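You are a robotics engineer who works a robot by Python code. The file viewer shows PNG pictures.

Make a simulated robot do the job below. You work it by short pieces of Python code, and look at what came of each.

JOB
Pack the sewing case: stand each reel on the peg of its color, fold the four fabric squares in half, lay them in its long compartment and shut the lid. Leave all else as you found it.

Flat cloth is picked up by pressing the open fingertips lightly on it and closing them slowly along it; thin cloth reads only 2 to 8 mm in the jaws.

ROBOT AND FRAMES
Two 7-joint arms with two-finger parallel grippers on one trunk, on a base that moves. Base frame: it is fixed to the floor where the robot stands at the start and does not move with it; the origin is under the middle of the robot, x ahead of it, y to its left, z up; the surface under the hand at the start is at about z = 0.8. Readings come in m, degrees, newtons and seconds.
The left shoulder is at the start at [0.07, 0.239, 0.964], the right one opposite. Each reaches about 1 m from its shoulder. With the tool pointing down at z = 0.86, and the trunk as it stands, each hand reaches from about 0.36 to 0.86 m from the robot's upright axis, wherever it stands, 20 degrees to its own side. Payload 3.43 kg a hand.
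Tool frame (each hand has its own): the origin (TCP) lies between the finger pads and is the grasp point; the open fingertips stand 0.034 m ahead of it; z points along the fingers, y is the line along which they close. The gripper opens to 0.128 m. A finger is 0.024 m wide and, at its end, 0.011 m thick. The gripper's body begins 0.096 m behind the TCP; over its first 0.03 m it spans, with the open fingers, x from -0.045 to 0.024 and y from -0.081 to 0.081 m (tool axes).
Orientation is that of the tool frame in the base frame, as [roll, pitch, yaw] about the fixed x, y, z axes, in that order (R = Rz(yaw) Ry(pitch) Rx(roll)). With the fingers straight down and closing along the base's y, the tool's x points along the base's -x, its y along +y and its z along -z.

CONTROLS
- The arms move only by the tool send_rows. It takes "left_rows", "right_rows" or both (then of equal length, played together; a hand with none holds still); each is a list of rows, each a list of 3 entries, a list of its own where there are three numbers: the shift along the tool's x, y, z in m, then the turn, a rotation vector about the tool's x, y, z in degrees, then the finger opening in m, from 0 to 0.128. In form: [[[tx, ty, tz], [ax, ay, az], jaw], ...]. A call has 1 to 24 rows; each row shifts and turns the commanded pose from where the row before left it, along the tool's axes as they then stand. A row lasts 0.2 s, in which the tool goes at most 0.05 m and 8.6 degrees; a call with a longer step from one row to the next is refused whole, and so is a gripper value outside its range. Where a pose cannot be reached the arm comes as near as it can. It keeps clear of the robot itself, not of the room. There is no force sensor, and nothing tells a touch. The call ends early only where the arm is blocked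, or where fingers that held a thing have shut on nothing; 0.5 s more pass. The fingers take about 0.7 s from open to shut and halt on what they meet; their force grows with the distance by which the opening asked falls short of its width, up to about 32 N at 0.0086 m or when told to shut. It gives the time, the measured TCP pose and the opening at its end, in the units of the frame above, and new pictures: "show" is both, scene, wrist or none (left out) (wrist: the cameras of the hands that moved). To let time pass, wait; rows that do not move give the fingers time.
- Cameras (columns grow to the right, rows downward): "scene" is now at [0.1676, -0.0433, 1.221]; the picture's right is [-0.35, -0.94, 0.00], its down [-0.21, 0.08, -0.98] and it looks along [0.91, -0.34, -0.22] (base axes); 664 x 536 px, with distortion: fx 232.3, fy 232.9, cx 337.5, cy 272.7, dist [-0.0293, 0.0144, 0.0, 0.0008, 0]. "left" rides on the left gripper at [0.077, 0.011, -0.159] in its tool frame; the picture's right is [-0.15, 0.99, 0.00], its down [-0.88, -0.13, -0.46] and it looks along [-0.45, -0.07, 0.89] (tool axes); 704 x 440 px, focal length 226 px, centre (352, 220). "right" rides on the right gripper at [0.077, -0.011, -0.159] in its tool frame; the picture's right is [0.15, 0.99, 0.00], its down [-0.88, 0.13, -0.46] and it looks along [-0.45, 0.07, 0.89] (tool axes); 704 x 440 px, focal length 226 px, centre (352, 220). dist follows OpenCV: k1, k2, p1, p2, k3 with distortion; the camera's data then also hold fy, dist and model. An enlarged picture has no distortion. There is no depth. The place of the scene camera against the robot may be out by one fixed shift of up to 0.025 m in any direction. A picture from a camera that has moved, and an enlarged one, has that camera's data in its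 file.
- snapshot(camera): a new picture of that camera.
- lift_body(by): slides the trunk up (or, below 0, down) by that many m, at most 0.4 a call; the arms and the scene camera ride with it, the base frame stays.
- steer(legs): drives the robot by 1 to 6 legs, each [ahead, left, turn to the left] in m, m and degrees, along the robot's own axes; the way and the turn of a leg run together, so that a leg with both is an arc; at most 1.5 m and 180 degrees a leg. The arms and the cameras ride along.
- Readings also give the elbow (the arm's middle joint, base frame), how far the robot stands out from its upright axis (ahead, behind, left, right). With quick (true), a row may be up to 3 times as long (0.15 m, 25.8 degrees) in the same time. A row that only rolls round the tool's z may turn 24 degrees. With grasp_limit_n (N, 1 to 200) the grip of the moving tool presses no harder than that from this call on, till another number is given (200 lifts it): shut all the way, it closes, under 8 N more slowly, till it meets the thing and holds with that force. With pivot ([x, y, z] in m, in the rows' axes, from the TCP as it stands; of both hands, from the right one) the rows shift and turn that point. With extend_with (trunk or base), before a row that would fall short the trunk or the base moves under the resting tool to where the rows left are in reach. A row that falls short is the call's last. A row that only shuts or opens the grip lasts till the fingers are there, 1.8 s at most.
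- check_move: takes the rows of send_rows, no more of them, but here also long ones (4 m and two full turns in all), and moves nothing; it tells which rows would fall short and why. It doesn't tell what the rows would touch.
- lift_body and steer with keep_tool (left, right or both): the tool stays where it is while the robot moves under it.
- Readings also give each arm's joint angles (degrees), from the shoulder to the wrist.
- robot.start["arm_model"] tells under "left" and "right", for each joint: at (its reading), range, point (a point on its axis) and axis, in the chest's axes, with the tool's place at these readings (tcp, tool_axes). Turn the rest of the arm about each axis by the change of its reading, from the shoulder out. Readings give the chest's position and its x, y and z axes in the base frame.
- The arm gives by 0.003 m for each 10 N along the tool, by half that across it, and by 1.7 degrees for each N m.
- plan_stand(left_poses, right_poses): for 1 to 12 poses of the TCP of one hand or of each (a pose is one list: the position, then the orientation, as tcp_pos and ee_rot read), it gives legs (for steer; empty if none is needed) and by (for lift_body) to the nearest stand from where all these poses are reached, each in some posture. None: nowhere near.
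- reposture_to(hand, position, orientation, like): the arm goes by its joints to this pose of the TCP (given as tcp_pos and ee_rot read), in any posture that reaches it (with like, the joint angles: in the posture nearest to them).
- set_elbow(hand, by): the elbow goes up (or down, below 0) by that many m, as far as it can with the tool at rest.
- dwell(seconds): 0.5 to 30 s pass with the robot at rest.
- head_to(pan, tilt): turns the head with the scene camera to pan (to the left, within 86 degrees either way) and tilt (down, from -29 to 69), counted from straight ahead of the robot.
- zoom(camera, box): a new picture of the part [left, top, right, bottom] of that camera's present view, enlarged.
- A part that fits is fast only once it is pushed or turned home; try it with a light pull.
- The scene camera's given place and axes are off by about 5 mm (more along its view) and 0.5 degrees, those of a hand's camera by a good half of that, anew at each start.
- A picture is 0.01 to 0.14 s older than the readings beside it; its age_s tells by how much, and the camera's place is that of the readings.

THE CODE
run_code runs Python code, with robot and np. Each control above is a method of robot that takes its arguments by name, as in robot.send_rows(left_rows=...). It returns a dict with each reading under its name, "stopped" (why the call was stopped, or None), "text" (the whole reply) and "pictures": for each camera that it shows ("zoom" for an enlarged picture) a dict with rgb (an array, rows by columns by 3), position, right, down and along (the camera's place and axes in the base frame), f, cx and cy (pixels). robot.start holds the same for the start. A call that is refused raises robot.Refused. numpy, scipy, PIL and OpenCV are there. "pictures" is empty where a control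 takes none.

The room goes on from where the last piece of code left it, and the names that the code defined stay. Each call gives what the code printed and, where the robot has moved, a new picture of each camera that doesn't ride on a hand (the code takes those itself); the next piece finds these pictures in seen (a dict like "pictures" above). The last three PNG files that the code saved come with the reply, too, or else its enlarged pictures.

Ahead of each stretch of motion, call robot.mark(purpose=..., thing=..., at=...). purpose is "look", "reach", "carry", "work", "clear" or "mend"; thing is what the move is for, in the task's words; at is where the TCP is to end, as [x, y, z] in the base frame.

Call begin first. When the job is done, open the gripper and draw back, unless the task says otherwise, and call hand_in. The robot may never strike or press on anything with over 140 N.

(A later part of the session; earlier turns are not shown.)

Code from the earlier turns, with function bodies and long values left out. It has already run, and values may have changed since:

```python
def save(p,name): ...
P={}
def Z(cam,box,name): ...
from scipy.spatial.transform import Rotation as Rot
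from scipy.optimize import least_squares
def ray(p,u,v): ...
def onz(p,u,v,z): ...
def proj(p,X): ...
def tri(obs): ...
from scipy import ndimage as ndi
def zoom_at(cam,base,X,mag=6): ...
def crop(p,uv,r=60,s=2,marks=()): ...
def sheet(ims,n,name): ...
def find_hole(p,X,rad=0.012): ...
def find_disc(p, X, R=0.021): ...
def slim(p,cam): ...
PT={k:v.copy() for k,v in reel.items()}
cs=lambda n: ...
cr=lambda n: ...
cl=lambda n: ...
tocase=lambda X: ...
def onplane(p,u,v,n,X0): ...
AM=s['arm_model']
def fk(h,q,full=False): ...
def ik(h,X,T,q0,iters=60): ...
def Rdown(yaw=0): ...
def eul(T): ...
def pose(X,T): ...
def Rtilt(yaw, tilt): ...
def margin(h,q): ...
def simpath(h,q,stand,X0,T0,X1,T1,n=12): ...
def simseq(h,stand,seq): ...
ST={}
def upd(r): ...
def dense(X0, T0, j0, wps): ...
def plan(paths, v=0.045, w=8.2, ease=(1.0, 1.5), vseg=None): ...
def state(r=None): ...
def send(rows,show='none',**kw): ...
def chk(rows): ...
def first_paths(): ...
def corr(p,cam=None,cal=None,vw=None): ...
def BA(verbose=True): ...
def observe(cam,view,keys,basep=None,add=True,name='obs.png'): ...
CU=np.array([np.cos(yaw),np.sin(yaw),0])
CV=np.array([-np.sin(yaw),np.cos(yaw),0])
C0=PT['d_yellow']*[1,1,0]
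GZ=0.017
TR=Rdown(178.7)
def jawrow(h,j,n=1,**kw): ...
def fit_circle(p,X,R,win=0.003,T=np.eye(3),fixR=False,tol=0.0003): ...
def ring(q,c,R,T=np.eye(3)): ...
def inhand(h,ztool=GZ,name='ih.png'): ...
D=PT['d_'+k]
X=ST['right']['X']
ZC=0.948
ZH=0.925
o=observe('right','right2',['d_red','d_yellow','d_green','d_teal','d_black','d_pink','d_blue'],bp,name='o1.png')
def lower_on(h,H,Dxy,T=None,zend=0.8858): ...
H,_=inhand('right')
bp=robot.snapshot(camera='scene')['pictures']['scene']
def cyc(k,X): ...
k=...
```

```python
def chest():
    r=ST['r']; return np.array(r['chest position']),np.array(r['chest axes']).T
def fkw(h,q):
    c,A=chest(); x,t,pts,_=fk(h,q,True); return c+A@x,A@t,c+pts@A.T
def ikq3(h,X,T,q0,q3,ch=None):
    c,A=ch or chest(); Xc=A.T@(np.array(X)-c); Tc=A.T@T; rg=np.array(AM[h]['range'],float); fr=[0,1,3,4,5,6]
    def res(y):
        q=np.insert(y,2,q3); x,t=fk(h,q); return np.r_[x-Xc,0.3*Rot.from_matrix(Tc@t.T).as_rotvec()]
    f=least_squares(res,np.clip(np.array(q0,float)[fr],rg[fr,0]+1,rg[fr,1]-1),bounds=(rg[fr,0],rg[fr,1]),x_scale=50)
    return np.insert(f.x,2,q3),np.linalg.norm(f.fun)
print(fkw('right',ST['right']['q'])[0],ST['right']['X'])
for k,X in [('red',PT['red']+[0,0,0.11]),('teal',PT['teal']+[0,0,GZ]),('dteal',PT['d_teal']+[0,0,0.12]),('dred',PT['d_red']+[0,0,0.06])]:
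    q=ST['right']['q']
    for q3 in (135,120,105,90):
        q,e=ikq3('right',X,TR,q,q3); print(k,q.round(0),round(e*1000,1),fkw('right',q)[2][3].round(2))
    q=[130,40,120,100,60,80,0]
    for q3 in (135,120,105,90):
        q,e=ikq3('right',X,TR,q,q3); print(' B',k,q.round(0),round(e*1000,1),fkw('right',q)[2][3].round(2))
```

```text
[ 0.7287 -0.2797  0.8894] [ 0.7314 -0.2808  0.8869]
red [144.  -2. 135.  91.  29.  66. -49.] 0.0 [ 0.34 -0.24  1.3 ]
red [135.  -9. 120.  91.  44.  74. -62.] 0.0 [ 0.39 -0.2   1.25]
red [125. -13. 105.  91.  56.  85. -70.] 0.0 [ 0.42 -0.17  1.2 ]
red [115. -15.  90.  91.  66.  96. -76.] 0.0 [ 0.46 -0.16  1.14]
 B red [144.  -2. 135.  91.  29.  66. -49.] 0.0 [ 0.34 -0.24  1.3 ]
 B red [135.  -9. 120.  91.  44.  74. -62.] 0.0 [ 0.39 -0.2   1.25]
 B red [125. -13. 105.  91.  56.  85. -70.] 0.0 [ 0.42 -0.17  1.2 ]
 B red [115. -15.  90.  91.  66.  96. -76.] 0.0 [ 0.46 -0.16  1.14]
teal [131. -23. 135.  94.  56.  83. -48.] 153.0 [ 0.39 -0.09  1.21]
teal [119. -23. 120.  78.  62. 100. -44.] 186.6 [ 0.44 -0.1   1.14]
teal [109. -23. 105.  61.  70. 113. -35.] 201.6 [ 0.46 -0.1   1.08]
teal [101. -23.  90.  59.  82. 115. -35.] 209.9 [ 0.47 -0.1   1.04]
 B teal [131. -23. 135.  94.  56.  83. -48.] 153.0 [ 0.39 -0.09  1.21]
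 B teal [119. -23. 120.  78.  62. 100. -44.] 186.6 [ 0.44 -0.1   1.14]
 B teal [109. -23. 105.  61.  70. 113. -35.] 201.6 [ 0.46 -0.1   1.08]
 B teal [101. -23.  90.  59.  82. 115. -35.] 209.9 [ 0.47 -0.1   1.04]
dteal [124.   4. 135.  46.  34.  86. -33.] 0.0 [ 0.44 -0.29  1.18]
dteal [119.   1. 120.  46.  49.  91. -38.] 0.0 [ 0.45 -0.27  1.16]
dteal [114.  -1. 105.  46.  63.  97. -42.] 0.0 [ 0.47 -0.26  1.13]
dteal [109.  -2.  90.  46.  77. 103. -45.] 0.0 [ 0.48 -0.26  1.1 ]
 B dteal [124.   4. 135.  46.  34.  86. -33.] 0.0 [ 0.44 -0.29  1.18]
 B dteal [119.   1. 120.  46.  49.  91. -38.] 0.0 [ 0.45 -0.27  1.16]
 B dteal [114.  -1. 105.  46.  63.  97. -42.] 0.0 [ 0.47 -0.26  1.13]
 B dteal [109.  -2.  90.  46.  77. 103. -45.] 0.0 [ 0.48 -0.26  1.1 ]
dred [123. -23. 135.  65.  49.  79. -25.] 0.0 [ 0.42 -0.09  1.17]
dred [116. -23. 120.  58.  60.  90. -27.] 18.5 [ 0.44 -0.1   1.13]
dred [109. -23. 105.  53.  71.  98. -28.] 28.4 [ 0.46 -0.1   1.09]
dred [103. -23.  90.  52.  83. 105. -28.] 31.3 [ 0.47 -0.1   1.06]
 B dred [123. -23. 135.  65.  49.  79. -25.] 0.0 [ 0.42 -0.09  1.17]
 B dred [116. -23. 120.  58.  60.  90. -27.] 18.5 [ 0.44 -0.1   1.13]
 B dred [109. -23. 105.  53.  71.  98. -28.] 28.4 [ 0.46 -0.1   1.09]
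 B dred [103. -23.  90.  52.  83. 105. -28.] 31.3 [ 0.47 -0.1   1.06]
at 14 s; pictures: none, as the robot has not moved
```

```python
def best(h,X,T,ch,q3s,q0):
    out=[]
    for q3 in q3s:
        q,e=ikq3(h,X,T,q0,q3,ch); c,A=ch; el=c+A@fk(h,q,True)[2][3]
        out.append((q.round(0).astype(int).tolist(),round(e*1000,1),el.round(2).tolist()))
    return out
ch=(np.array([0.004,0,1.2]),np.eye(3))
for k,X in [('red',PT['red']+[0,0,0.14]),('redG',PT['red']+[0,0,GZ]),('teal',PT['teal']+[0,0,GZ]),('dteal',PT['d_teal']+[0,0,0.12]),('dred',PT['d_red']+[0,0,0.06])]:
    for o_ in best('right',X,TR,ch,(-125,-95,-70),[100,40,-100,90,-80,80,20]): print(k,*o_)
ch=(np.array([0.18,-0.12,1.2]),np.eye(3))
for nm,X,T in [('orangeC',[0.6,-0.09,0.834],Rdown(90)),('lay0',[0.915,-0.455,0.98],Rtilt(90,30)),('lay1',[0.79,-0.455,0.85],Rtilt(90,40)),('cream',[0.91,-0.10,0.834],Rdown(90)),('pink',[0.61,0.2,0.834],Rdown(90))]:
    for o_ in best('right',X,T,ch,(-125,-95),[100,40,-100,90,-80,80,90]): print('R',nm,*o_)
for nm,X,T in [('orangeC',[0.6,0.12,0.834],Rdown(270)),('lay0',[0.915,-0.235,0.98],Rtilt(270,30)),('lay1',[0.79,-0.235,0.85],Rtilt(270,40)),('cream',[0.91,0.11,0.834],Rdown(270)),('pink',[0.61,0.42,0.834],Rdown(270))]:
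    for o_ in best('left',X,T,ch,(-125,-95),[100,40,-100,90,-80,80,90]): print('L',nm,*o_)
```

```text
red [117, 66, -125, 101, -81, 79, 32] 0.0 [0.26, -0.62, 1.28]
red [95, 69, -95, 101, -88, 90, 33] 0.0 [0.25, -0.63, 1.22]
red [76, 68, -70, 101, -93, 98, 33] 0.0 [0.26, -0.63, 1.17]
redG [102, 65, -125, 98, -88, 66, 33] 0.0 [0.28, -0.61, 1.23]
redG [81, 68, -95, 98, -95, 77, 33] 0.0 [0.26, -0.62, 1.17]
redG [63, 67, -70, 98, -101, 86, 31] 0.0 [0.25, -0.62, 1.12]
teal [102, 28, -125, 111, -90, 59, 81] 0.0 [0.46, -0.41, 1.27]
teal [81, 35, -95, 111, -101, 83, 79] 0.0 [0.44, -0.45, 1.14]
teal [62, 33, -70, 111, -110, 102, 74] 0.0 [0.41, -0.44, 1.04]
dteal [104, 42, -125, 60, -67, 74, 13] 0.0 [0.4, -0.5, 1.26]
dteal [91, 45, -95, 60, -87, 86, 16] 0.0 [0.4, -0.52, 1.2]
dteal [79, 44, -70, 60, -103, 97, 15] 0.0 [0.4, -0.52, 1.15]
dred [100, 24, -125, 69, -69, 65, 39] 0.0 [0.47, -0.39, 1.25]
dred [86, 28, -95, 69, -91, 82, 43] 0.0 [0.46, -0.41, 1.17]
dred [73, 27, -70, 69, -108, 96, 40] 0.0 [0.45, -0.41, 1.1]
R orangeC [101, 5, -125, 105, -75, 53, 172] 71.9 [0.67, -0.37, 1.27]
R orangeC [75, 16, -95, 107, -99, 83, 172] 77.7 [0.65, -0.44, 1.09]
R lay0 [111, 47, -125, 97, -104, 50, 148] 0.0 [0.55, -0.65, 1.3]
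R lay0 [91, 51, -95, 97, -113, 66, 142] 0.0 [0.54, -0.67, 1.21]
R lay1 [96, 60, -125, 119, -145, 49, 172] 28.0 [0.48, -0.72, 1.21]
R lay1 [70, 63, -95, 122, -150, 61, 167] 0.0 [0.46, -0.73, 1.12]
R cream [92, -3, -125, 49, -64, 66, 136] 0.0 [0.67, -0.31, 1.2]
R cream [81, 1, -95, 49, -94, 80, 139] 0.0 [0.67, -0.33, 1.13]
R pink [100, -23, -125, 77, -61, 48, 172] 77.7 [0.63, -0.17, 1.25]
R pink [75, -23, -95, 64, -98, 82, 172] 52.7 [0.61, -0.16, 1.1]
L orangeC [97, 49, -125, 131, -105, 64, 172] 13.6 [0.55, 0.43, 1.22]
L orangeC [74, 53, -95, 133, -109, 84, 171] 0.0 [0.52, 0.44, 1.12]
L lay0 [109, -8, -125, 72, -89, 55, 172] 6.2 [0.65, 0.03, 1.32]
L lay0 [91, -1, -95, 73, -117, 78, 168] 0.0 [0.67, 0.08, 1.21]
L lay1 [98, -10, -125, 75, -99, 57, 172] 121.6 [0.66, 0.02, 1.24]
L lay1 [72, 1, -95, 91, -144, 87, 172] 71.7 [0.66, 0.1, 1.07]
L cream [95, 24, -125, 67, -71, 62, 127] 0.0 [0.65, 0.27, 1.22]
L cream [81, 28, -95, 67, -94, 79, 129] 0.0 [0.63, 0.29, 1.14]
L pink [102, 84, -125, 112, -98, 69, 119] 0.0 [0.32, 0.54, 1.2]
L pink [75, 85, -95, 112, -99, 72, 119] 0.0 [0.31, 0.54, 1.18]
at 14 s; pictures: none, as the robot has not moved
```

```python
X=ST['right']['X']
robot.mark(purpose='clear',thing='orange reel',at=[round(X[0],3),round(X[1],3),round(X[2]+0.24,3)])
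jawrow('right',0.046)
r=robot.lift_body(by=0.24,keep_tool='left'); upd(r); state()
bp=robot.snapshot(camera='right')['pictures']['right']; save(bp,'w.png')
```

```text
left [0.7274, 0.1589, 0.9425] [179.8, 0.1, -1.5] w 0.0508 [108.5, 17.5, -130.9, 72.8, -59.9, 63.9, 40.3] elb [0.471, 0.345, 1.314]
right [0.7319, -0.2803, 1.1255] [179.7, -0.1, -1.4] w 0.0456 [125.0, -17.1, 137.3, 67.1, 44.4, 75.9, -28.4] elb [0.424, -0.134, 1.422]
t 18.6 stopped None base [-0.0023, -0.0003, -0.1] chest [0.0062, 0.0005, 1.2026]
at 19 s; pictures: scene, w.png
```

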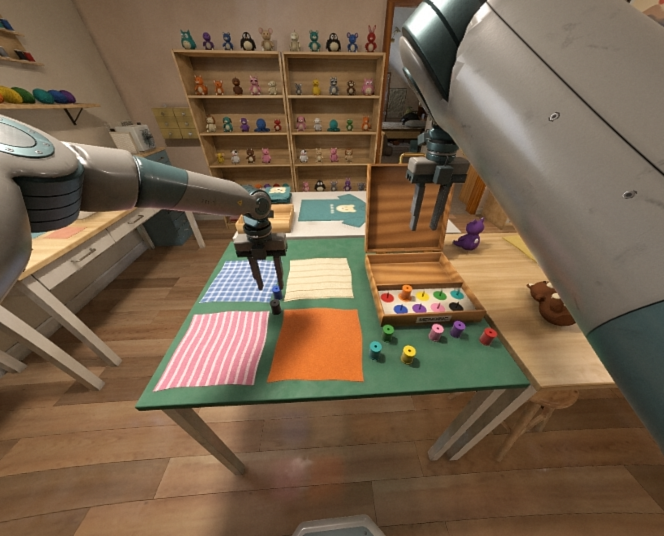

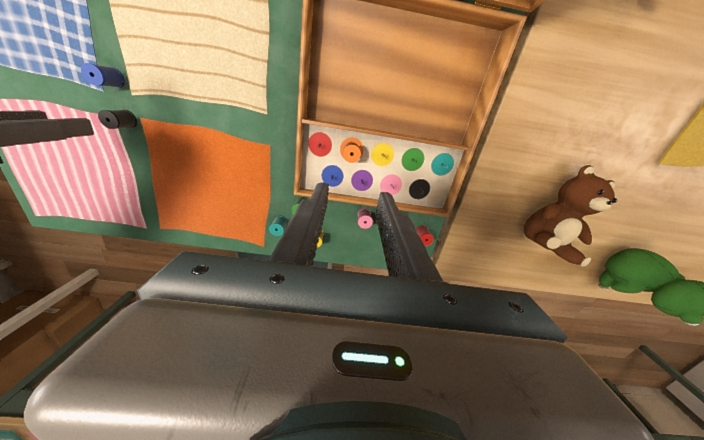

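```python
P['h3right']=bp; bp['cam']='right'; bp['view']='right3'
observe('right','right3',['d_red','d_yellow','d_green','d_teal','d_black','d_purple','pink','teal','blue'],bp,name='o1.png')
observe('scene','scene3',['d_red','d_yellow','d_green','d_teal','pink','teal','blue','black','red','yellow'],name='o2.png')
BA()
tgt=PT['red']+[0,0,0.15]
robot.mark(purpose='reach',thing='red reel',at=(PT['red']+[0,0,GZ]).round(4).tolist())
try:
    r=robot.reposture_to(hand='right',position=tgt.tolist(),orientation=eul(TR).tolist(),like=[100,68,-105,101,-86,86,33]); upd(r); state(); print(r['text'])
except robot.Refused as e: print('refused',e)
```

```text
d_red [ 0.7338 -0.2186  0.828 ] diff mm [-0.2  0.3  0. ]
d_yellow [ 0.7313 -0.3427  0.828 ] diff mm [-0.1  0.3  0. ]
d_green [ 0.73   -0.4047  0.8279] diff mm [-0.1  0.3  0. ]
d_teal [ 0.7287 -0.4666  0.828 ] diff mm [-0.1  0.4  0. ]
d_black [ 0.6713 -0.4344  0.828 ] diff mm [-0.2  0.3  0. ]
d_purple [ 0.6738 -0.3105  0.828 ] diff mm [-0.2  0.3  0. ]
pink [ 0.5842 -0.3313  0.8397] diff mm [-0.3  0.4  0. ]
teal [ 0.5385 -0.1354  0.8398] diff mm [-0.6  0.6  0. ]
blue [0.7962 0.164  0.8398] diff mm [-0.1  1.1  0. ]
d_red [ 0.7334 -0.2185  0.828 ] diff mm [-0.6  0.4  0. ]
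d_yellow [ 0.7309 -0.3426  0.828 ] diff mm [-0.4  0.3  0. ]
d_green [ 0.7293 -0.4047  0.8279] diff mm [-0.7  0.3  0. ]
d_teal [ 0.7281 -0.4664  0.828 ] diff mm [-0.7  0.5  0. ]
pink [ 0.584  -0.3312  0.8397] diff mm [-0.6  0.5  0. ]
teal [ 0.5385 -0.1357  0.8398] diff mm [-0.6  0.3  0. ]
blue [0.7961 0.1631 0.8398] diff mm [-0.3  0.2  0. ]
black [0.7272 0.1603 0.8398] diff mm [-0.3  0.1  0. ]
red [ 0.5568 -0.4797  0.8398] diff mm [-0.7  0.5  0. ]
yellow [ 0.5181 -0.2239  0.8398] diff mm [-0.4  0.3  0. ]
left [-0.0228  0.0223 -0.0093] [ 1.4393 -0.0486  0.8873]
right [ 0.3165  0.372  -0.6036] [-2.0299  1.2902 -0.8926]
scene [ 0.0733 -0.1287 -0.4008] [-1.011   0.7472  1.8411]
shift [  9.9926   8.6653 -18.0696] z [0.8395 0.8276] rms mm 0.043354832058326256 max 0.12501160196314032
  left0 [-0.02 -0.   -0.02] [-0.1  0.3 -0.1]
  left1 [0.02 0.   0.01] [ 0.1 -0.3  0.2]
  right0 [ 0.04 -0.13 -0.08] [ 0.1  0.  -0.3]
  right1 [-0.02  0.13  0.01] [-0.   0.   0.2]
  right2 [-0.01 -0.    0.02] [-0.2  0.1 -0.2]
  right3 [0.02 0.04 0.01] [ 0.  -0.1  0.3]
  scene0 [-0.   -0.01  0.  ] [-0.1  0.1 -0.1]
  scene3 [ 0.01  0.   -0.02] [ 0.1 -0.1  0.1]
left [0.7268, 0.1574, 0.9436] [179.9, 0.1, -1.5] w 0.0508 [108.3, 17.6, -130.6, 72.6, -60.1, 64.1, 40.3] elb [0.472, 0.345, 1.314]
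right [0.5574, -0.4808, 0.9897] [179.9, -0.1, -1.1] w 0.0456 [100.1, 69.5, -99.2, 101.7, -86.9, 89.3, 33.1] elb [0.249, -0.629, 1.23]
t 28.6 stopped None base [-0.0023, -0.0003, -0.1] chest [0.0052, -0.0016, 1.203]
clock: 28.6
left_tcp_pos: [0.7268, 0.1574, 0.9436]
left_ee_rot: [179.9, 0.1, -1.5]
left_width: 0.0508
left_joint angles: [108.3, 17.6, -130.6, 72.6, -60.1, 64.1, 40.3]
left_elbow: [0.472, 0.345, 1.314]
right_tcp_pos: [0.5574, -0.4808, 0.9897]
right_ee_rot: [179.9, -0.1, -1.1]
right_width: 0.0456
right_joint angles: [100.1, 69.5, -99.2, 101.7, -86.9, 89.3, 33.1]
right_elbow: [0.249, -0.629, 1.23]
trunk travel left (down, up): [-0.684, 0.256]
robot x, y, heading: [-0.0023, -0.0003, -0.1]
stands out: [0.83, 0.3, 0.43, 0.7]
chest position: [0.0052, -0.0016, 1.203]
chest axes: [[1.0, 0.0001, -0.0043], [-0.0001, 1.0, 0.0014], [0.0043, -0.0014, 1.0]]
head pan, tilt: [-5.0, 38.1]
at 29 s; pictures: scene, o1.png, o2.png
```

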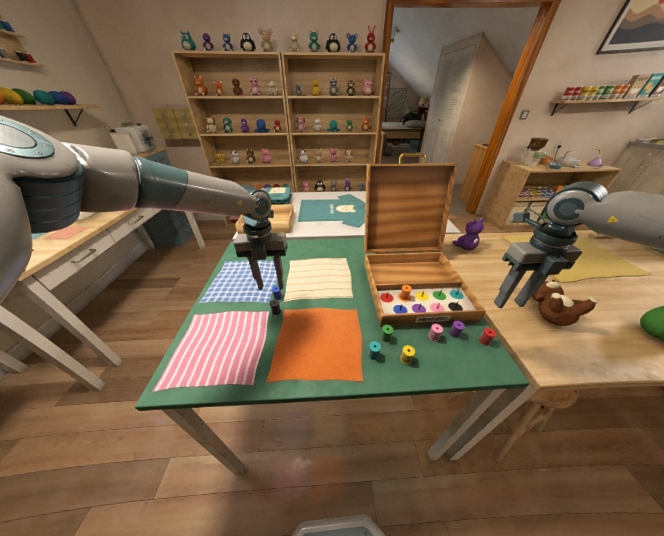

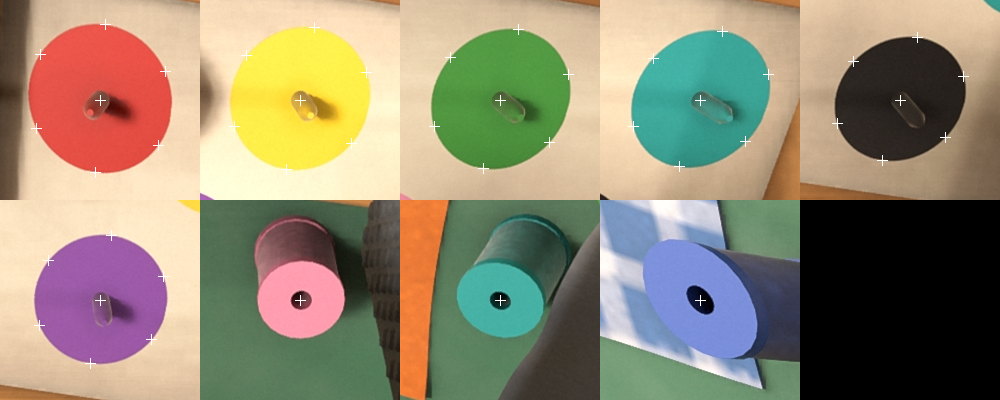

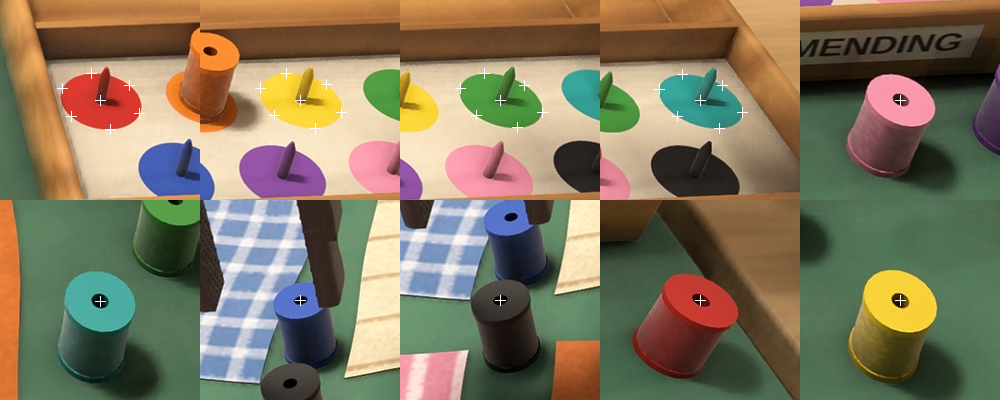

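```python
PT['d_blue']=PT['d_purple']+0.062*CV
COL=['red','orange','yellow','green','teal','blue','purple','pink','black']
def peg_offset(h,near,name='o1.png'):
    bp=robot.snapshot(camera=h)['pictures'][h]; bp['cam']=h; bq=corr(bp); offs=[];ims=[]
    ks=sorted(COL,key=lambda c:np.linalg.norm(PT['d_'+c]-PT['d_'+near]))[:7]
    for c in ks:
        D=PT['d_'+c]; q=corr(zoom_at(h,bq,D,3.5))
        try: cc,Rf,n=fit_circle(q,D,0.023,0.003)
        except Exception as e: continue
        ok=n>=30 and abs(Rf-0.023)<0.0004
        print('  ',c,((cc-D)*1000).round(1)[:2],round(Rf*1000,2),n,'' if ok else 'x')
        if ok: offs.append(cc-D)
        ims.append(crop(q,proj(q,D),100,1,ring(q,cc,Rf)))
    sheet(ims,4,name); save(bp,'w.png')
    return np.median(offs,axis=0),len(offs)
def grab(h,k,via=(),T=None,open_=0.050):
    T=TR if T is None else T; R_=PT[k]
    robot.mark(purpose='reach',thing=k+' reel',at=(R_+[0,0,GZ]).round(4).tolist())
    n=len(via)
    send(plan({h:list(via)+[(R_+[0,0,0.05],T,open_,0.0),(R_+[0,0,GZ],T,open_)]},vseg=[0.045]*(n+1)+[0.025]))
    jawrow(h,0.027); print(k,'grip',ST[h]['X'],ST[h]['w'],'want',R_+[0,0,GZ])
    return ST[h]['X'][2]-R_[2]
def carry(h,k,T=None):
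    T=TR if T is None else T; D=PT['d_'+k]; X=ST[h]['X']
    robot.mark(purpose='carry',thing=k+' reel',at=[round(D[0],4),round(D[1],4),0.885])
    send(plan({h:[([X[0],X[1],ZC+0.004],ST[h]['T'],0.027,0.035),([D[0],D[1],ZC+0.004],T,0.027,0.025),([D[0],D[1],ZH],T,0.027)]}))
    print('hover',ST[h]['X'],ST[h]['w'],ST[h]['q'])
observe('right','right4',['red','purple','pink'],add=False)
gz=grab('right','red')
carry('right','red')
H,_=inhand('right',gz); off,n=peg_offset('right','red'); print(H,PT['d_red']+off)
```

```text
red [ 0.5561 -0.4812  0.8395] diff mm [-1.5 -0.7  0. ]
purple [ 0.5891 -0.4034  0.8394] diff mm [-1.4 -1.1  0. ]
pink [ 0.5833 -0.3331  0.8394] diff mm [-1.3 -1.2  0. ]
red grip [ 0.5579 -0.48    0.856 ] 0.0312 want [ 0.5575 -0.4804  0.8565]
hover [ 0.7336 -0.2178  0.9259] 0.0312 [92.1, 29.2, -99.8, 72.7, -86.2, 81.8, 44.2]
in hand rim [-0.9  0.4 16.5] 15.85 75  hole [-1.1  0.4 16.5] 3.9 91
   red [-0.3 -2. ] 22.98 74 
   orange [-0.4 -1.8] 22.98 80 
   blue [-0.8 -1.5] 22.63 49 
   purple [-0.5 -1.6] 23.08 71 
   yellow [-0.6 -1.7] 22.96 91 
   pink [-0.6 -1.7] 23.1 90 
   green [-0.7 -1.7] 23.03 90 
[ 0.7328 -0.2183  0.9094] [ 0.7335 -0.2207  0.8276]
at 34 s; pictures: scene, ih.png, o1.png, w.png
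```

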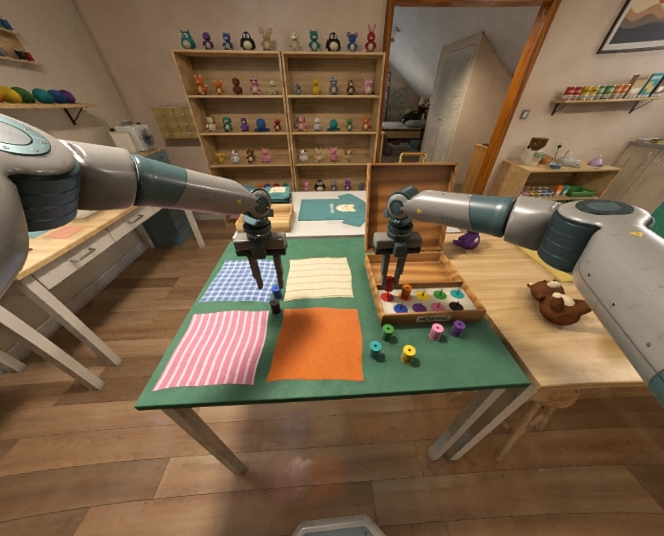

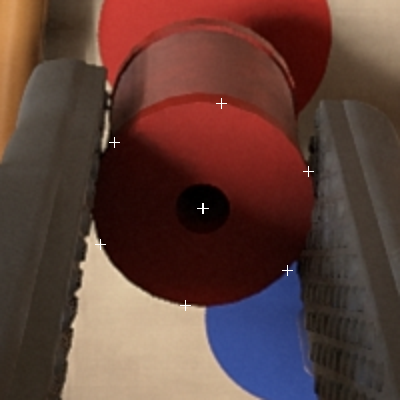

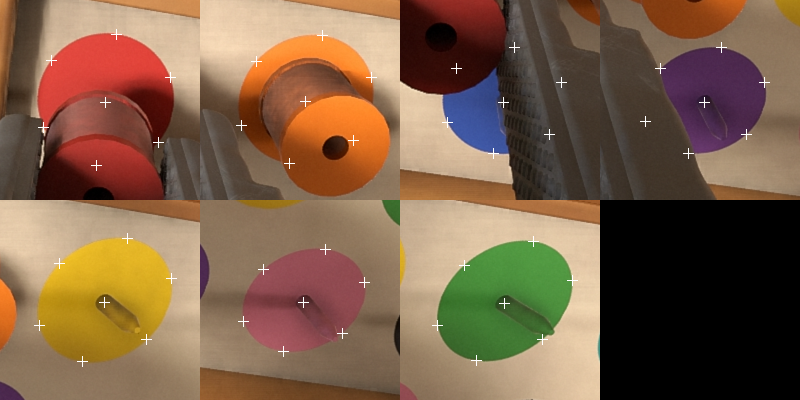

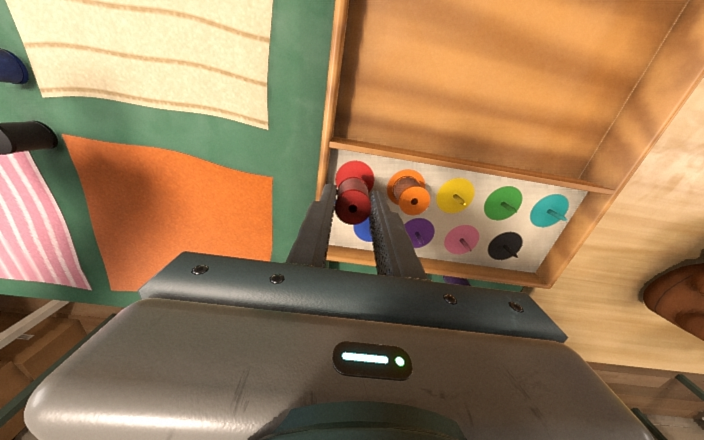

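```python
def lower_on(h,H,Dxy,gz,T=None):
    X=ST[h]['X']; T=TR if T is None else T
    off=ST[h]['T'].T@(H-X); off[2]=gz+0.040
    tgt=np.r_[Dxy[:2],0]-(T@off)*[1,1,0]; j=ST[h]['jaw']; zend=0.8276+0.040+gz+0.0003
    send(plan({h:[([tgt[0],tgt[1],0.919],T,j,0.0),([tgt[0],tgt[1],0.908],T,j,0.0),([tgt[0],tgt[1],zend],T,j)]},vseg=[0.008,0.008,0.014],ease=(0,0.5)))
    print('target',tgt[:2],round(zend,4),'got',ST[h]['X'],eul(ST[h]['T']).round(1),ST[h]['w'])
    H2,_=inhand(h,gz); o2=ST[h]['T'].T@(H2-ST[h]['X'])
    ok=np.linalg.norm(o2[:2]-off[:2])<0.0015 and ST[h]['X'][2]<zend+0.003
    print('seated' if ok else 'NOT SEATED?'); return ok
def caseview(name='z.png',mag=5):
    bp=robot.snapshot(camera='scene')['pictures']['scene']; bp['cam']='scene'
    save(zoom_at('scene',corr(bp),C0-0.02*CU+[0,0,0.85],mag),name)
ok=lower_on('right',H,PT['d_red']+off,gz); caseview()
```

```text
target [ 0.7345 -0.2203] 0.8844 got [ 0.7345 -0.2206  0.8859] [180.    0.2  -1.1] 0.0312
in hand rim [-1.   0.6 16.5] 15.85 80  hole [-1.1  0.5 16.5] 3.9 91
seated
at 35 s; pictures: scene, ih.png, z.png
```

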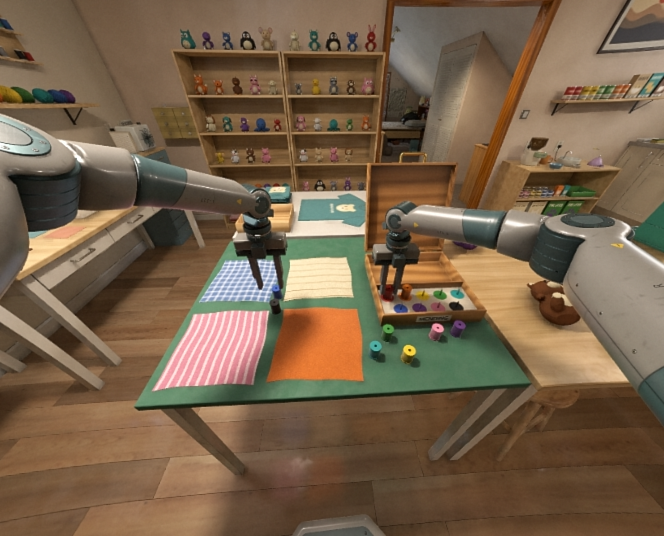

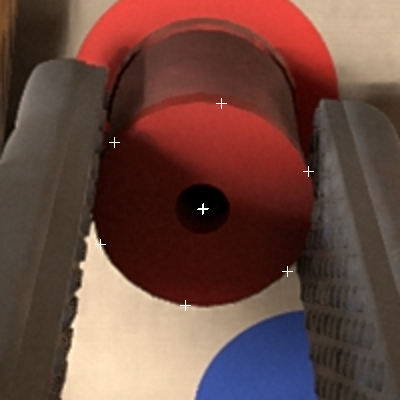

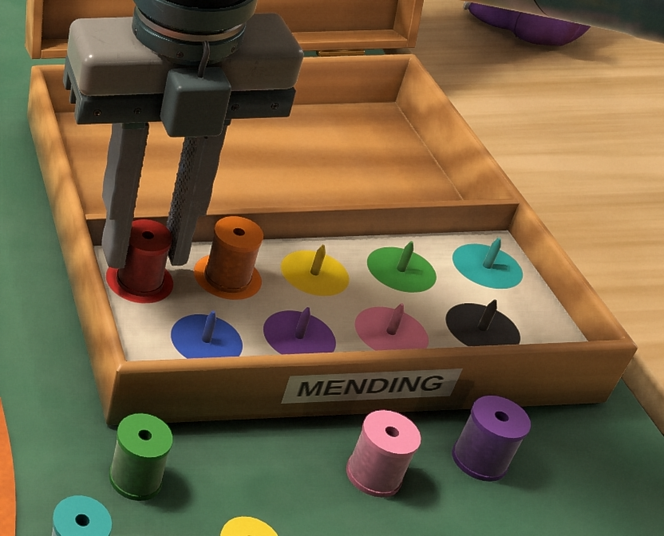

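```python
BIAS={'right':np.array([-0.001,-0.001,0]),'left':np.zeros(3)}
def release(h,k):
    X=ST[h]['X']; robot.mark(purpose='clear',thing=k+' reel',at=[round(X[0],4),round(X[1],4),0.93])
    jawrow(h,0.039)
def grab(h,k,T=None,open_=0.050,frompeg=True):
    T=TR if T is None else T; R_=PT[k]+BIAS[h]; X=ST[h]['X']
    robot.mark(purpose='reach',thing=k+' reel',at=(R_+[0,0,GZ]).round(4).tolist())
    via=[([X[0],X[1],0.935],ST[h]['T'],0.039,0.025),([R_[0],R_[1],0.93],T,open_,0.03)] if frompeg else []
    send(plan({h:via+[(R_+[0,0,0.045],T,open_,0.0),(R_+[0,0,GZ],T,open_)]},vseg=([0.03,0.045] if frompeg else [])+[0.03,0.02]))
    jawrow(h,0.027); print(k,'grip',ST[h]['X'],ST[h]['w'],'want',R_+[0,0,GZ])
    assert 0.028<ST[h]['w']<0.034
    return ST[h]['X'][2]-R_[2]
def carry(h,k,T=None):
    T=TR if T is None else T; D=PT['d_'+k]+BIAS[h]; X=ST[h]['X']
    robot.mark(purpose='carry',thing=k+' reel',at=[round(D[0],4),round(D[1],4),0.885])
    send(plan({h:[([X[0],X[1],ZC+0.004],ST[h]['T'],0.027,0.035),([D[0],D[1],ZC+0.004],T,0.027,0.025),([D[0],D[1],ZH],T,0.027)]}))
    print('hover',ST[h]['X'],ST[h]['w'],ST[h]['q'])
def do(h,prev,k):
    release(h,prev); gz=grab(h,k); carry(h,k)
    H,_=inhand(h,gz); off,n=peg_offset(h,k); print(H,PT['d_'+k]+off)
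    assert n>=2 and np.linalg.norm((H-PT['d_'+k]-off)[:2])<0.006
    return lower_on(h,H,PT['d_'+k]+off,gz)
ok=do('right','red','yellow')
if ok: ok=do('right','yellow','green')
caseview()
```

```text
yellow grip [ 0.5173 -0.2252  0.8566] 0.0304 want [ 0.5175 -0.2253  0.8565]
hover [ 0.7311 -0.3437  0.9262] 0.0306 [91.6, 39.4, -99.4, 70.8, -86.5, 82.3, 32.1]
in hand rim [ 1.8  0.3 17.1] 15.86 77  hole [ 1.6  0.3 17.1] 3.86 91
   yellow [-1.  -1.9] 22.92 67 
   green [-1.2 -1.7] 22.97 91 
   orange [-0.8 -2.2] 22.97 71 
   purple [-1.1 -1.7] 22.88 53 
   pink [-0.9 -1.6] 23.06 46 
   blue [-0.7 -2. ] 22.96 91 
   black [-1.2 -1.5] 23.0 66 
[ 0.7329 -0.3441  0.9091] [ 0.7305 -0.3449  0.8276]
target [ 0.7287 -0.3445] 0.885 got [ 0.7293 -0.3442  0.8867] [179.8  -0.1  -1.5] 0.0306
in hand rim [ 1.8  0.5 17.1] 15.85 80  hole [ 1.7  0.5 17.1] 3.86 91
seated
green grip [ 0.5918 -0.187   0.8562] 0.031 want [ 0.5925 -0.1861  0.8565]
hover [ 0.7282 -0.4069  0.9257] 0.031 [91.7, 43.5, -100.1, 67.7, -85.7, 81.8, 25.3]
in hand rim [ 2.1  0.4 16.7] 15.87 75  hole [ 2.   0.3 16.7] 3.89 91
   green [-1.2 -1.5] 22.92 62 
   teal [-1.4 -1.4] 22.97 91 
   yellow [-1.1 -1.7] 22.9 67 
   black [-1.6 -1.1] 22.64 54 
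   pink [-1.1 -1.4] 23.03 51 
   purple [-1.  -1.6] 23.01 91 
   orange [-0.9 -2. ] 23.0 77 
[ 0.7304 -0.4074  0.909 ] [ 0.7291 -0.4068  0.8276]
target [ 0.727  -0.4063] 0.8846 got [ 0.7269 -0.4063  0.8862] [180.   -0.3  -1.5] 0.0308
in hand rim [ 2.1  0.6 16.7] 15.89 78  hole [ 2.   0.6 16.7] 3.9 91
seated
at 52 s; pictures: scene, w.png, ih.png, z.png
```

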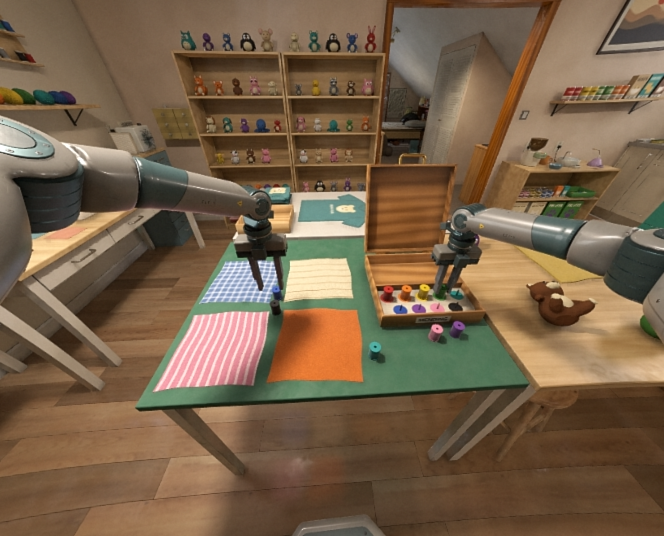

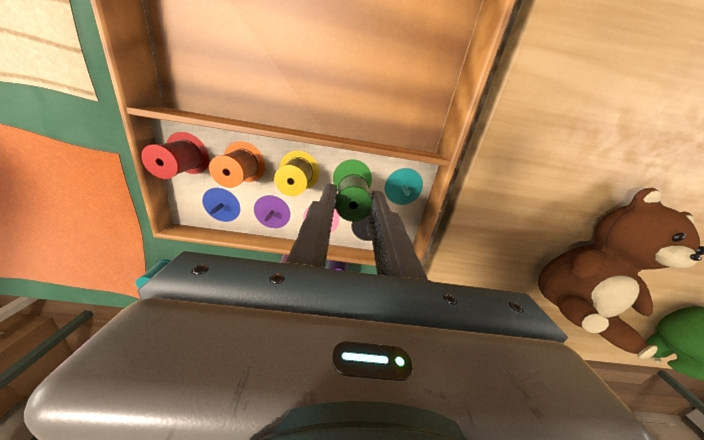

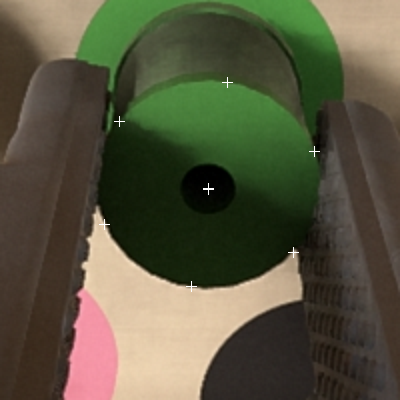

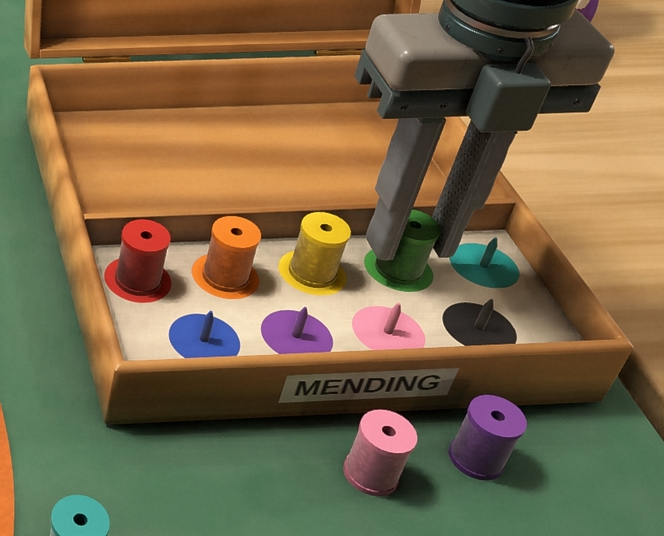

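```python
PT['teal'][0]+=0.0015
ok=do('right','green','teal')
if ok: ok=do('right','teal','purple')
if ok: ok=do('right','purple','pink')
caseview(); state()
```

```text
teal grip [ 0.5389 -0.1378  0.8563] 0.0308 want [ 0.5396 -0.137   0.8566]
hover [ 0.7281 -0.4693  0.9238] 0.0308 [91.3, 45.9, -99.7, 61.3, -84.8, 82.6, 16.1]
in hand rim [ 1.2  0.7 16.7] 15.83 77  hole [ 1.   0.7 16.7] 3.9 91
   teal [-1.6 -1.6] 22.94 65 
   green [-1.6 -1.6] 23.03 76 
   black [-1.7 -1.3] 22.99 57 
   pink [-1.5 -1.4] 23.1 91 
   yellow [-1.4 -1.7] 23.0 72 
   purple [-1.4 -1.4] 23.04 90 
   orange [-1.3 -1.9] 23.05 74 
[ 0.7292 -0.4699  0.9071] [ 0.7274 -0.4688  0.8276]
target [ 0.7263 -0.4681] 0.8846 got [ 0.7264 -0.4677  0.8864] [179.9  -0.2  -1.6] 0.0308
in hand rim [ 1.1  0.6 16.7] 15.8 80  hole [ 1.   0.5 16.7] 3.88 91
seated
purple grip [ 0.5896 -0.4036  0.8574] 0.0312 want [ 0.5895 -0.4033  0.8564]
hover [ 0.6737 -0.3119  0.9243] 0.0312 [92.8, 43.9, -100.5, 87.1, -87.8, 81.3, 44.4]
in hand rim [ 0.6  0.5 18. ] 15.89 80  hole [ 0.5  0.5 18. ] 3.88 91
   purple [-0.5 -1.7] 22.9 67 
   blue [-0.5 -1.9] 22.93 91 
   pink [-0.8 -1.5] 23.01 91 
   yellow [-0.9 -1.7] 22.89 75 
   orange [-0.8 -2. ] 22.98 76 
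   green [-1.  -1.5] 22.97 73 
   red [-0.7 -2.3] 22.97 70 
[ 0.6743 -0.3125  0.9063] [ 0.6733 -0.3127  0.8276]
target [ 0.6727 -0.3122] 0.8859 got [ 0.6727 -0.3126  0.8873] [180.   -0.1  -1.1] 0.0312
in hand rim [ 0.5  0.6 18. ] 15.92 83  hole [ 0.4  0.6 18. ] 3.88 91
seated
pink grip [ 0.5835 -0.3329  0.8567] 0.0312 want [ 0.5836 -0.3328  0.8564]
hover [ 0.6711 -0.3747  0.9257] 0.0312 [93.7, 48.9, -101.6, 84.9, -86.9, 81.3, 36.6]
in hand rim [ 1.   0.6 17.3] 15.9 82  hole [ 0.9  0.6 17.3] 3.87 91
   pink [-0.9 -1.6] 23.05 63 
   black [-1.2 -1.4] 22.93 91 
   purple [-0.8 -1.9] 22.95 73 
   green [-1.2 -1.6] 22.96 74 
   yellow [-1.2 -1.8] 22.96 82 
   teal [-1.3 -1.5] 22.96 75 
   orange [-1.  -2.3] 22.98 72 
[ 0.672  -0.3753  0.9084] [ 0.6716 -0.3747  0.8276]
target [ 0.6706 -0.374 ] 0.8852 got [ 0.671  -0.374   0.8865] [-179.9   -0.4   -1.5] 0.0312
in hand rim [ 1.1  0.6 17.3] 15.93 83  hole [ 1.   0.5 17.3] 3.87 91
seated
left [0.7268, 0.1574, 0.9436] [179.9, 0.1, -1.5] w 0.0508 [108.5, 17.7, -130.4, 72.8, -60.2, 64.4, 40.4] elb [0.471, 0.346, 1.313]
right [0.671, -0.374, 0.8865] [-179.9, -0.4, -1.5] w 0.0312 [90.2, 48.6, -102.0, 84.5, -89.1, 77.6, 37.4] elb [0.377, -0.54, 1.195]
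t 76.5 stopped None base [-0.0023, -0.0003, -0.1] chest [0.0058, -0.0011, 1.2003]
at 77 s; pictures: scene, w.png, ih.png, z.png
```

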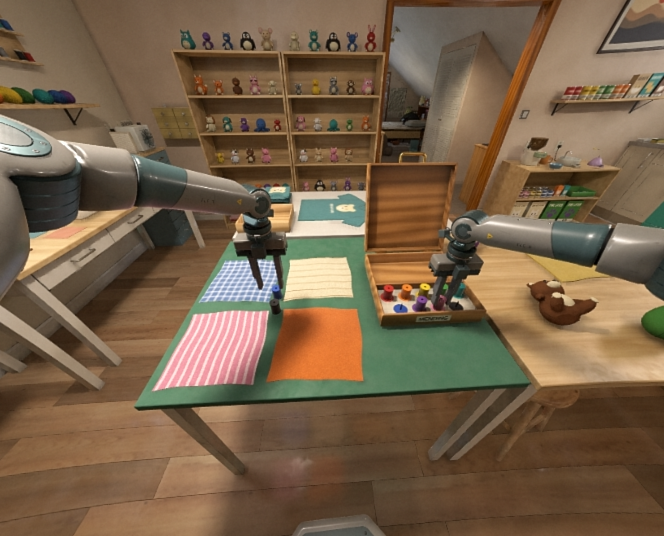

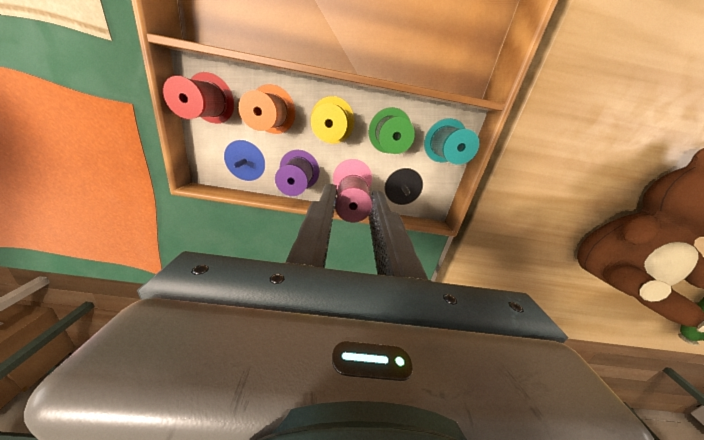

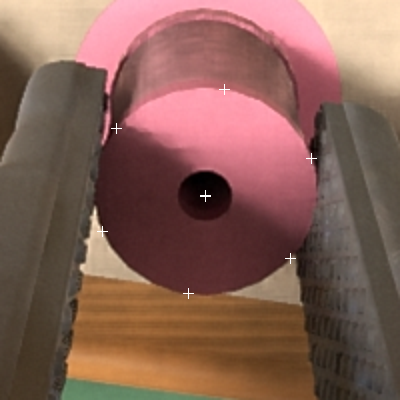

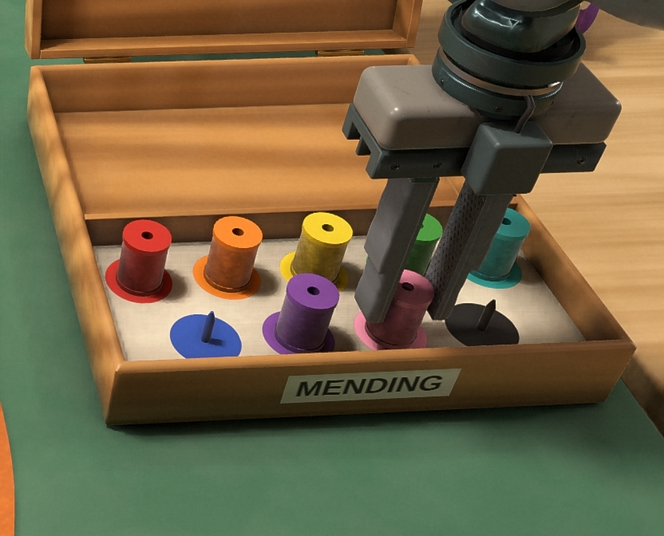

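```python
def feas(h,X,T,stand,z=1.2):
    ch=(np.array([stand[0]+0.005,stand[1],z]),Rot.from_euler('z',stand[2],degrees=True).as_matrix()); rg=np.array(AM[h]['range'],float); bst=(-99,None)
    for q3 in (-130,-105,-80):
        # wide joint 7 so that the roll is judged afterwards
        for q70 in (-60,100):
            q,e=ikq3(h,X,T,[95,35,q3,85,-90,80,q70],q3,ch)
            if e<0.001:
                m=np.minimum(q-rg[:,0],rg[:,1]-q); m[3]=min(m[3],q[3]-20); m[2]=99
                if m.min()>bst[0]: bst=(m.min(),int(m.argmin())+1)
                break
    return '%d(j%s)'%bst if bst[1] else '--'
tasks={'lay0':([0.915,-0.228,0.98],[0.915,-0.458,0.98],25),'lay1':([0.775,-0.228,0.85],[0.775,-0.458,0.85],35),
 'orange':([0.606,0.122,0.834],[0.606,-0.098,0.834],0),'cream':([0.91,0.115,0.834],[0.91,-0.105,0.834],0),
 'pink':([0.61,0.415,0.834],[0.61,0.195,0.834],0),'blue':([0.92,0.42,0.834],[0.92,0.19,0.834],0)}
for stand in [(0.19,-0.12,0),(0.19,-0.05,0),(0.19,0.02,0),(0.19,0.12,0),(0.19,-0.03,20)]:
    print(stand,'blackpeg L',feas('left',PT['d_black']+[0,0,0.12],TR,stand),'blackreel R',feas('right',PT['black']+[0,0,0.02],TR,stand),'bluepeg L',feas('left',PT['d_blue']+[0,0,0.12],TR,stand))
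    for k,(XL,XR,t) in tasks.items():
        print('   ',k.ljust(7),'L in',feas('left',XL,Rtilt(90,t),stand),'L out',feas('left',XL,Rtilt(270,t),stand),'| R in',feas('right',XR,Rtilt(270,t),stand),'R out',feas('right',XR,Rtilt(90,t),stand))
```

```text
(0.19, -0.12, 0) blackpeg L -- blackreel R 0(j2) bluepeg L 21(j2)
    lay0    L in 22(j2) L out 10(j7) | R in 47(j4) R out 35(j7)
    lay1    L in 24(j2) L out 12(j2) | R in 19(j4) R out 12(j7)
    orange  L in 9(j4) L out 3(j7) | R in 24(j4) R out 16(j7)
    cream   L in 47(j2) L out 43(j7) | R in 26(j2) R out 26(j2)
    pink    L in 29(j4) L out 29(j4) | R in -- R out --
    blue    L in 23(j4) L out 23(j4) | R in -- R out --
(0.19, -0.05, 0) blackpeg L -- blackreel R 10(j2) bluepeg L 12(j2)
    lay0    L in 12(j2) L out 12(j2) | R in 51(j4) R out 41(j7)
    lay1    L in 14(j2) L out 9(j7) | R in 23(j4) R out 20(j7)
    orange  L in 10(j4) L out 2(j7) | R in 18(j4) R out 15(j7)
    cream   L in 41(j6) L out 38(j7) | R in 34(j2) R out 29(j7)
    pink    L in 21(j4) L out 21(j4) | R in 6(j2) R out 5(j2)
    blue    L in 35(j4) L out 35(j4) | R in -- R out --
(0.19, 0.02, 0) blackpeg L -- blackreel R 19(j2) bluepeg L 3(j2)
    lay0    L in 0(j2) L out 0(j2) | R in 55(j1) R out 52(j7)
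    lay1    L in 5(j2) L out 5(j2) | R in 29(j4) R out 29(j4)
    orange  L in 14(j4) L out 11(j7) | R in 13(j4) R out 9(j7)
    cream   L in 38(j2) L out 33(j2) | R in 41(j6) R out 36(j7)
    pink    L in 16(j4) L out 16(j4) | R in 14(j2) R out 9(j7)
    blue    L in 42(j4) L out 42(j4) | R in -- R out --
(0.19, 0.12, 0) blackpeg L -- blackreel R 33(j2) bluepeg L --
    lay0    L in -- L out -- | R in 54(j4) R out 54(j4)
    lay1    L in -- L out -- | R in 40(j4) R out 40(j4)
    orange  L in 22(j4) L out 16(j7) | R in 9(j4) R out 0(j7)
    cream   L in 26(j2) L out 26(j2) | R in 46(j2) R out 42(j7)
    pink    L in 11(j4) L out 11(j4) | R in 28(j2) R out 14(j7)
    blue    L in 47(j4) L out 47(j4) | R in 16(j2) R out 16(j2)
(0.19, -0.03, 20) blackpeg L -- blackreel R 38(j2) bluepeg L --
    lay0    L in -- L out -- | R in 39(j4) R out 39(j4)
    lay1    L in -- L out -- | R in 16(j4) R out 16(j4)
    orange  L in 26(j4) L out 6(j7) | R in 2(j4) R out 2(j4)
    cream   L in 9(j2) L out 9(j2) | R in 55(j4) R out 19(j7)
    pink    L in 33(j4) L out 33(j4) | R in 29(j2) R out 22(j7)
    blue    L in -- L out -- | R in 26(j4) R out 22(j2)
at 77 s; pictures: none, as the robot has not moved
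```

```python
release('right','pink'); X=ST['right']['X']
send(plan({'right':[([X[0],X[1],0.95],TR,0.045)]},v=0.035))
robot.mark(purpose='reach',thing='blue and black reels',at=(PT['blue']+[0,0,GZ]).round(4).tolist())
r=robot.steer(legs=[[0.19,-0.055,0]],keep_tool='both'); upd(r); state(); print(r['text'][-500:])
o=observe('left','left5',['black','blue'],add=False,name='o1.png')
caseview()
```

```text
left [0.7275, 0.1579, 0.9443] [179.9, -0.1, -1.4] w 0.0508 [123.2, 31.5, -141.1, 116.8, -75.0, 50.7, 65.5] elb [0.588, 0.392, 1.388]
right [0.6724, -0.3732, 0.95] [179.7, -0.4, -1.4] w 0.0452 [97.3, 62.0, -101.8, 126.3, -91.2, 83.7, 65.5] elb [0.491, -0.657, 1.226]
t 83.1 stopped None base [0.1905, -0.0512, 0.5] chest [0.1956, -0.0564, 1.2032]
 [0.588, 0.392, 1.388]
right_tcp_pos: [0.6724, -0.3732, 0.95]
right_ee_rot: [179.7, -0.4, -1.4]
right_width: 0.0452
right_joint angles: [97.3, 62.0, -101.8, 126.3, -91.2, 83.7, 65.5]
right_elbow: [0.491, -0.657, 1.226]
trunk travel left (down, up): [-0.684, 0.256]
robot x, y, heading: [0.1905, -0.0512, 0.5]
stands out: [0.64, 0.3, 0.53, 0.68]
chest position: [0.1956, -0.0564, 1.2032]
chest axes: [[1.0, 0.0024, -0.0038], [-0.0024, 1.0, 0.0009], [0.0039, -0.0009, 1.0]]
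head pan, tilt: [-5.0, 38.1]
black [0.7274 0.1604 0.8396] diff mm [-0.2  0.2  0. ]
blue [0.7964 0.1631 0.8395] diff mm [-0.1  0.1  0. ]
at 83 s; pictures: scene, o1.png, z.png
```

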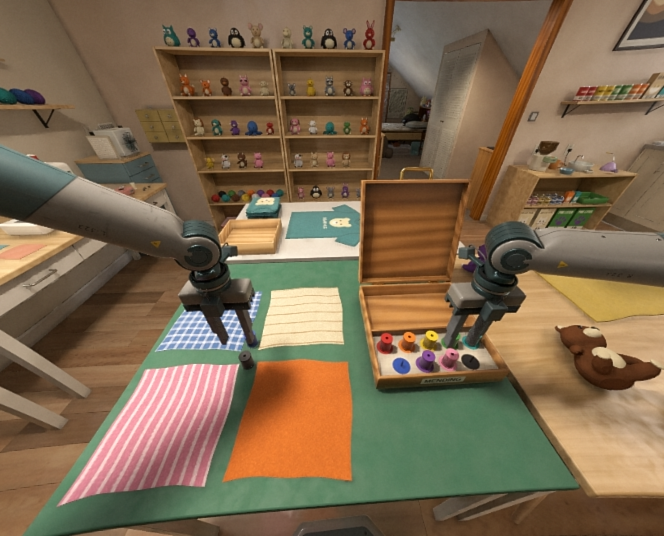

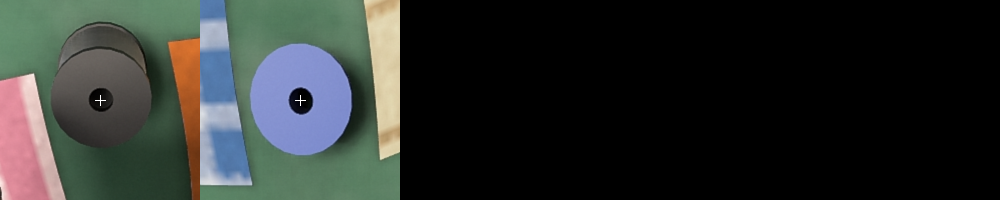

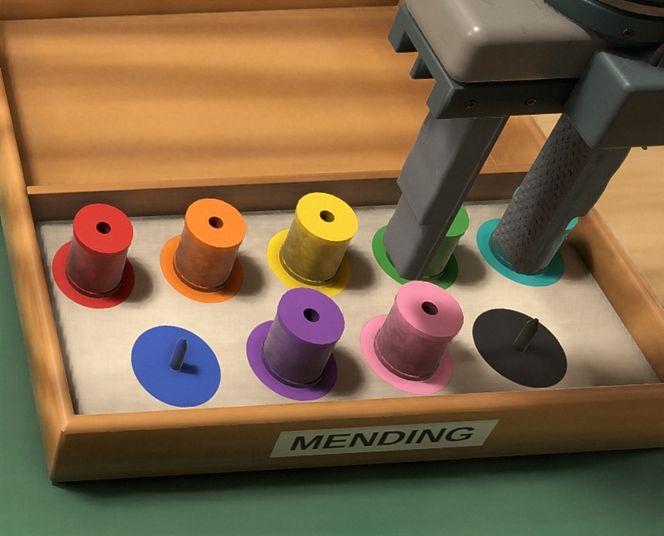

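```python
gzL=grab('left','blue',frompeg=False)
XL=ST['left']['X']; XR=ST['right']['X']; B_=PT['black']+BIAS['right']*[0,1,0]
paths={'left':[([XL[0],XL[1],0.95],TR,0.027,0.035),([0.74,0.37,0.955],TR,0.027,0.0),([0.74,0.37,0.955],TR,0.027,0),([0.74,0.37,0.955],TR,0.027,0),([0.74,0.37,0.955],TR,0.027,0)],
 'right':[([XR[0]+0.01,XR[1]+0.09,0.95],TR,0.046,0.0),([0.70,-0.06,0.945],TR,0.048,0.0),([B_[0],B_[1],0.93],TR,0.05,0.03),(B_+[0,0,0.045],TR,0.05,0),(B_+[0,0,GZ],TR,0.05)]}
rows=plan(paths,vseg=[0.04,0.045,0.045,0.03,0.02]); print(len(rows['left'])); t=chk(rows)
```

```text
blue grip [0.7963 0.1636 0.8558] 0.0304 want [0.7965 0.1629 0.8565]
17
every row is in reach
at 86 s; pictures: scene
```

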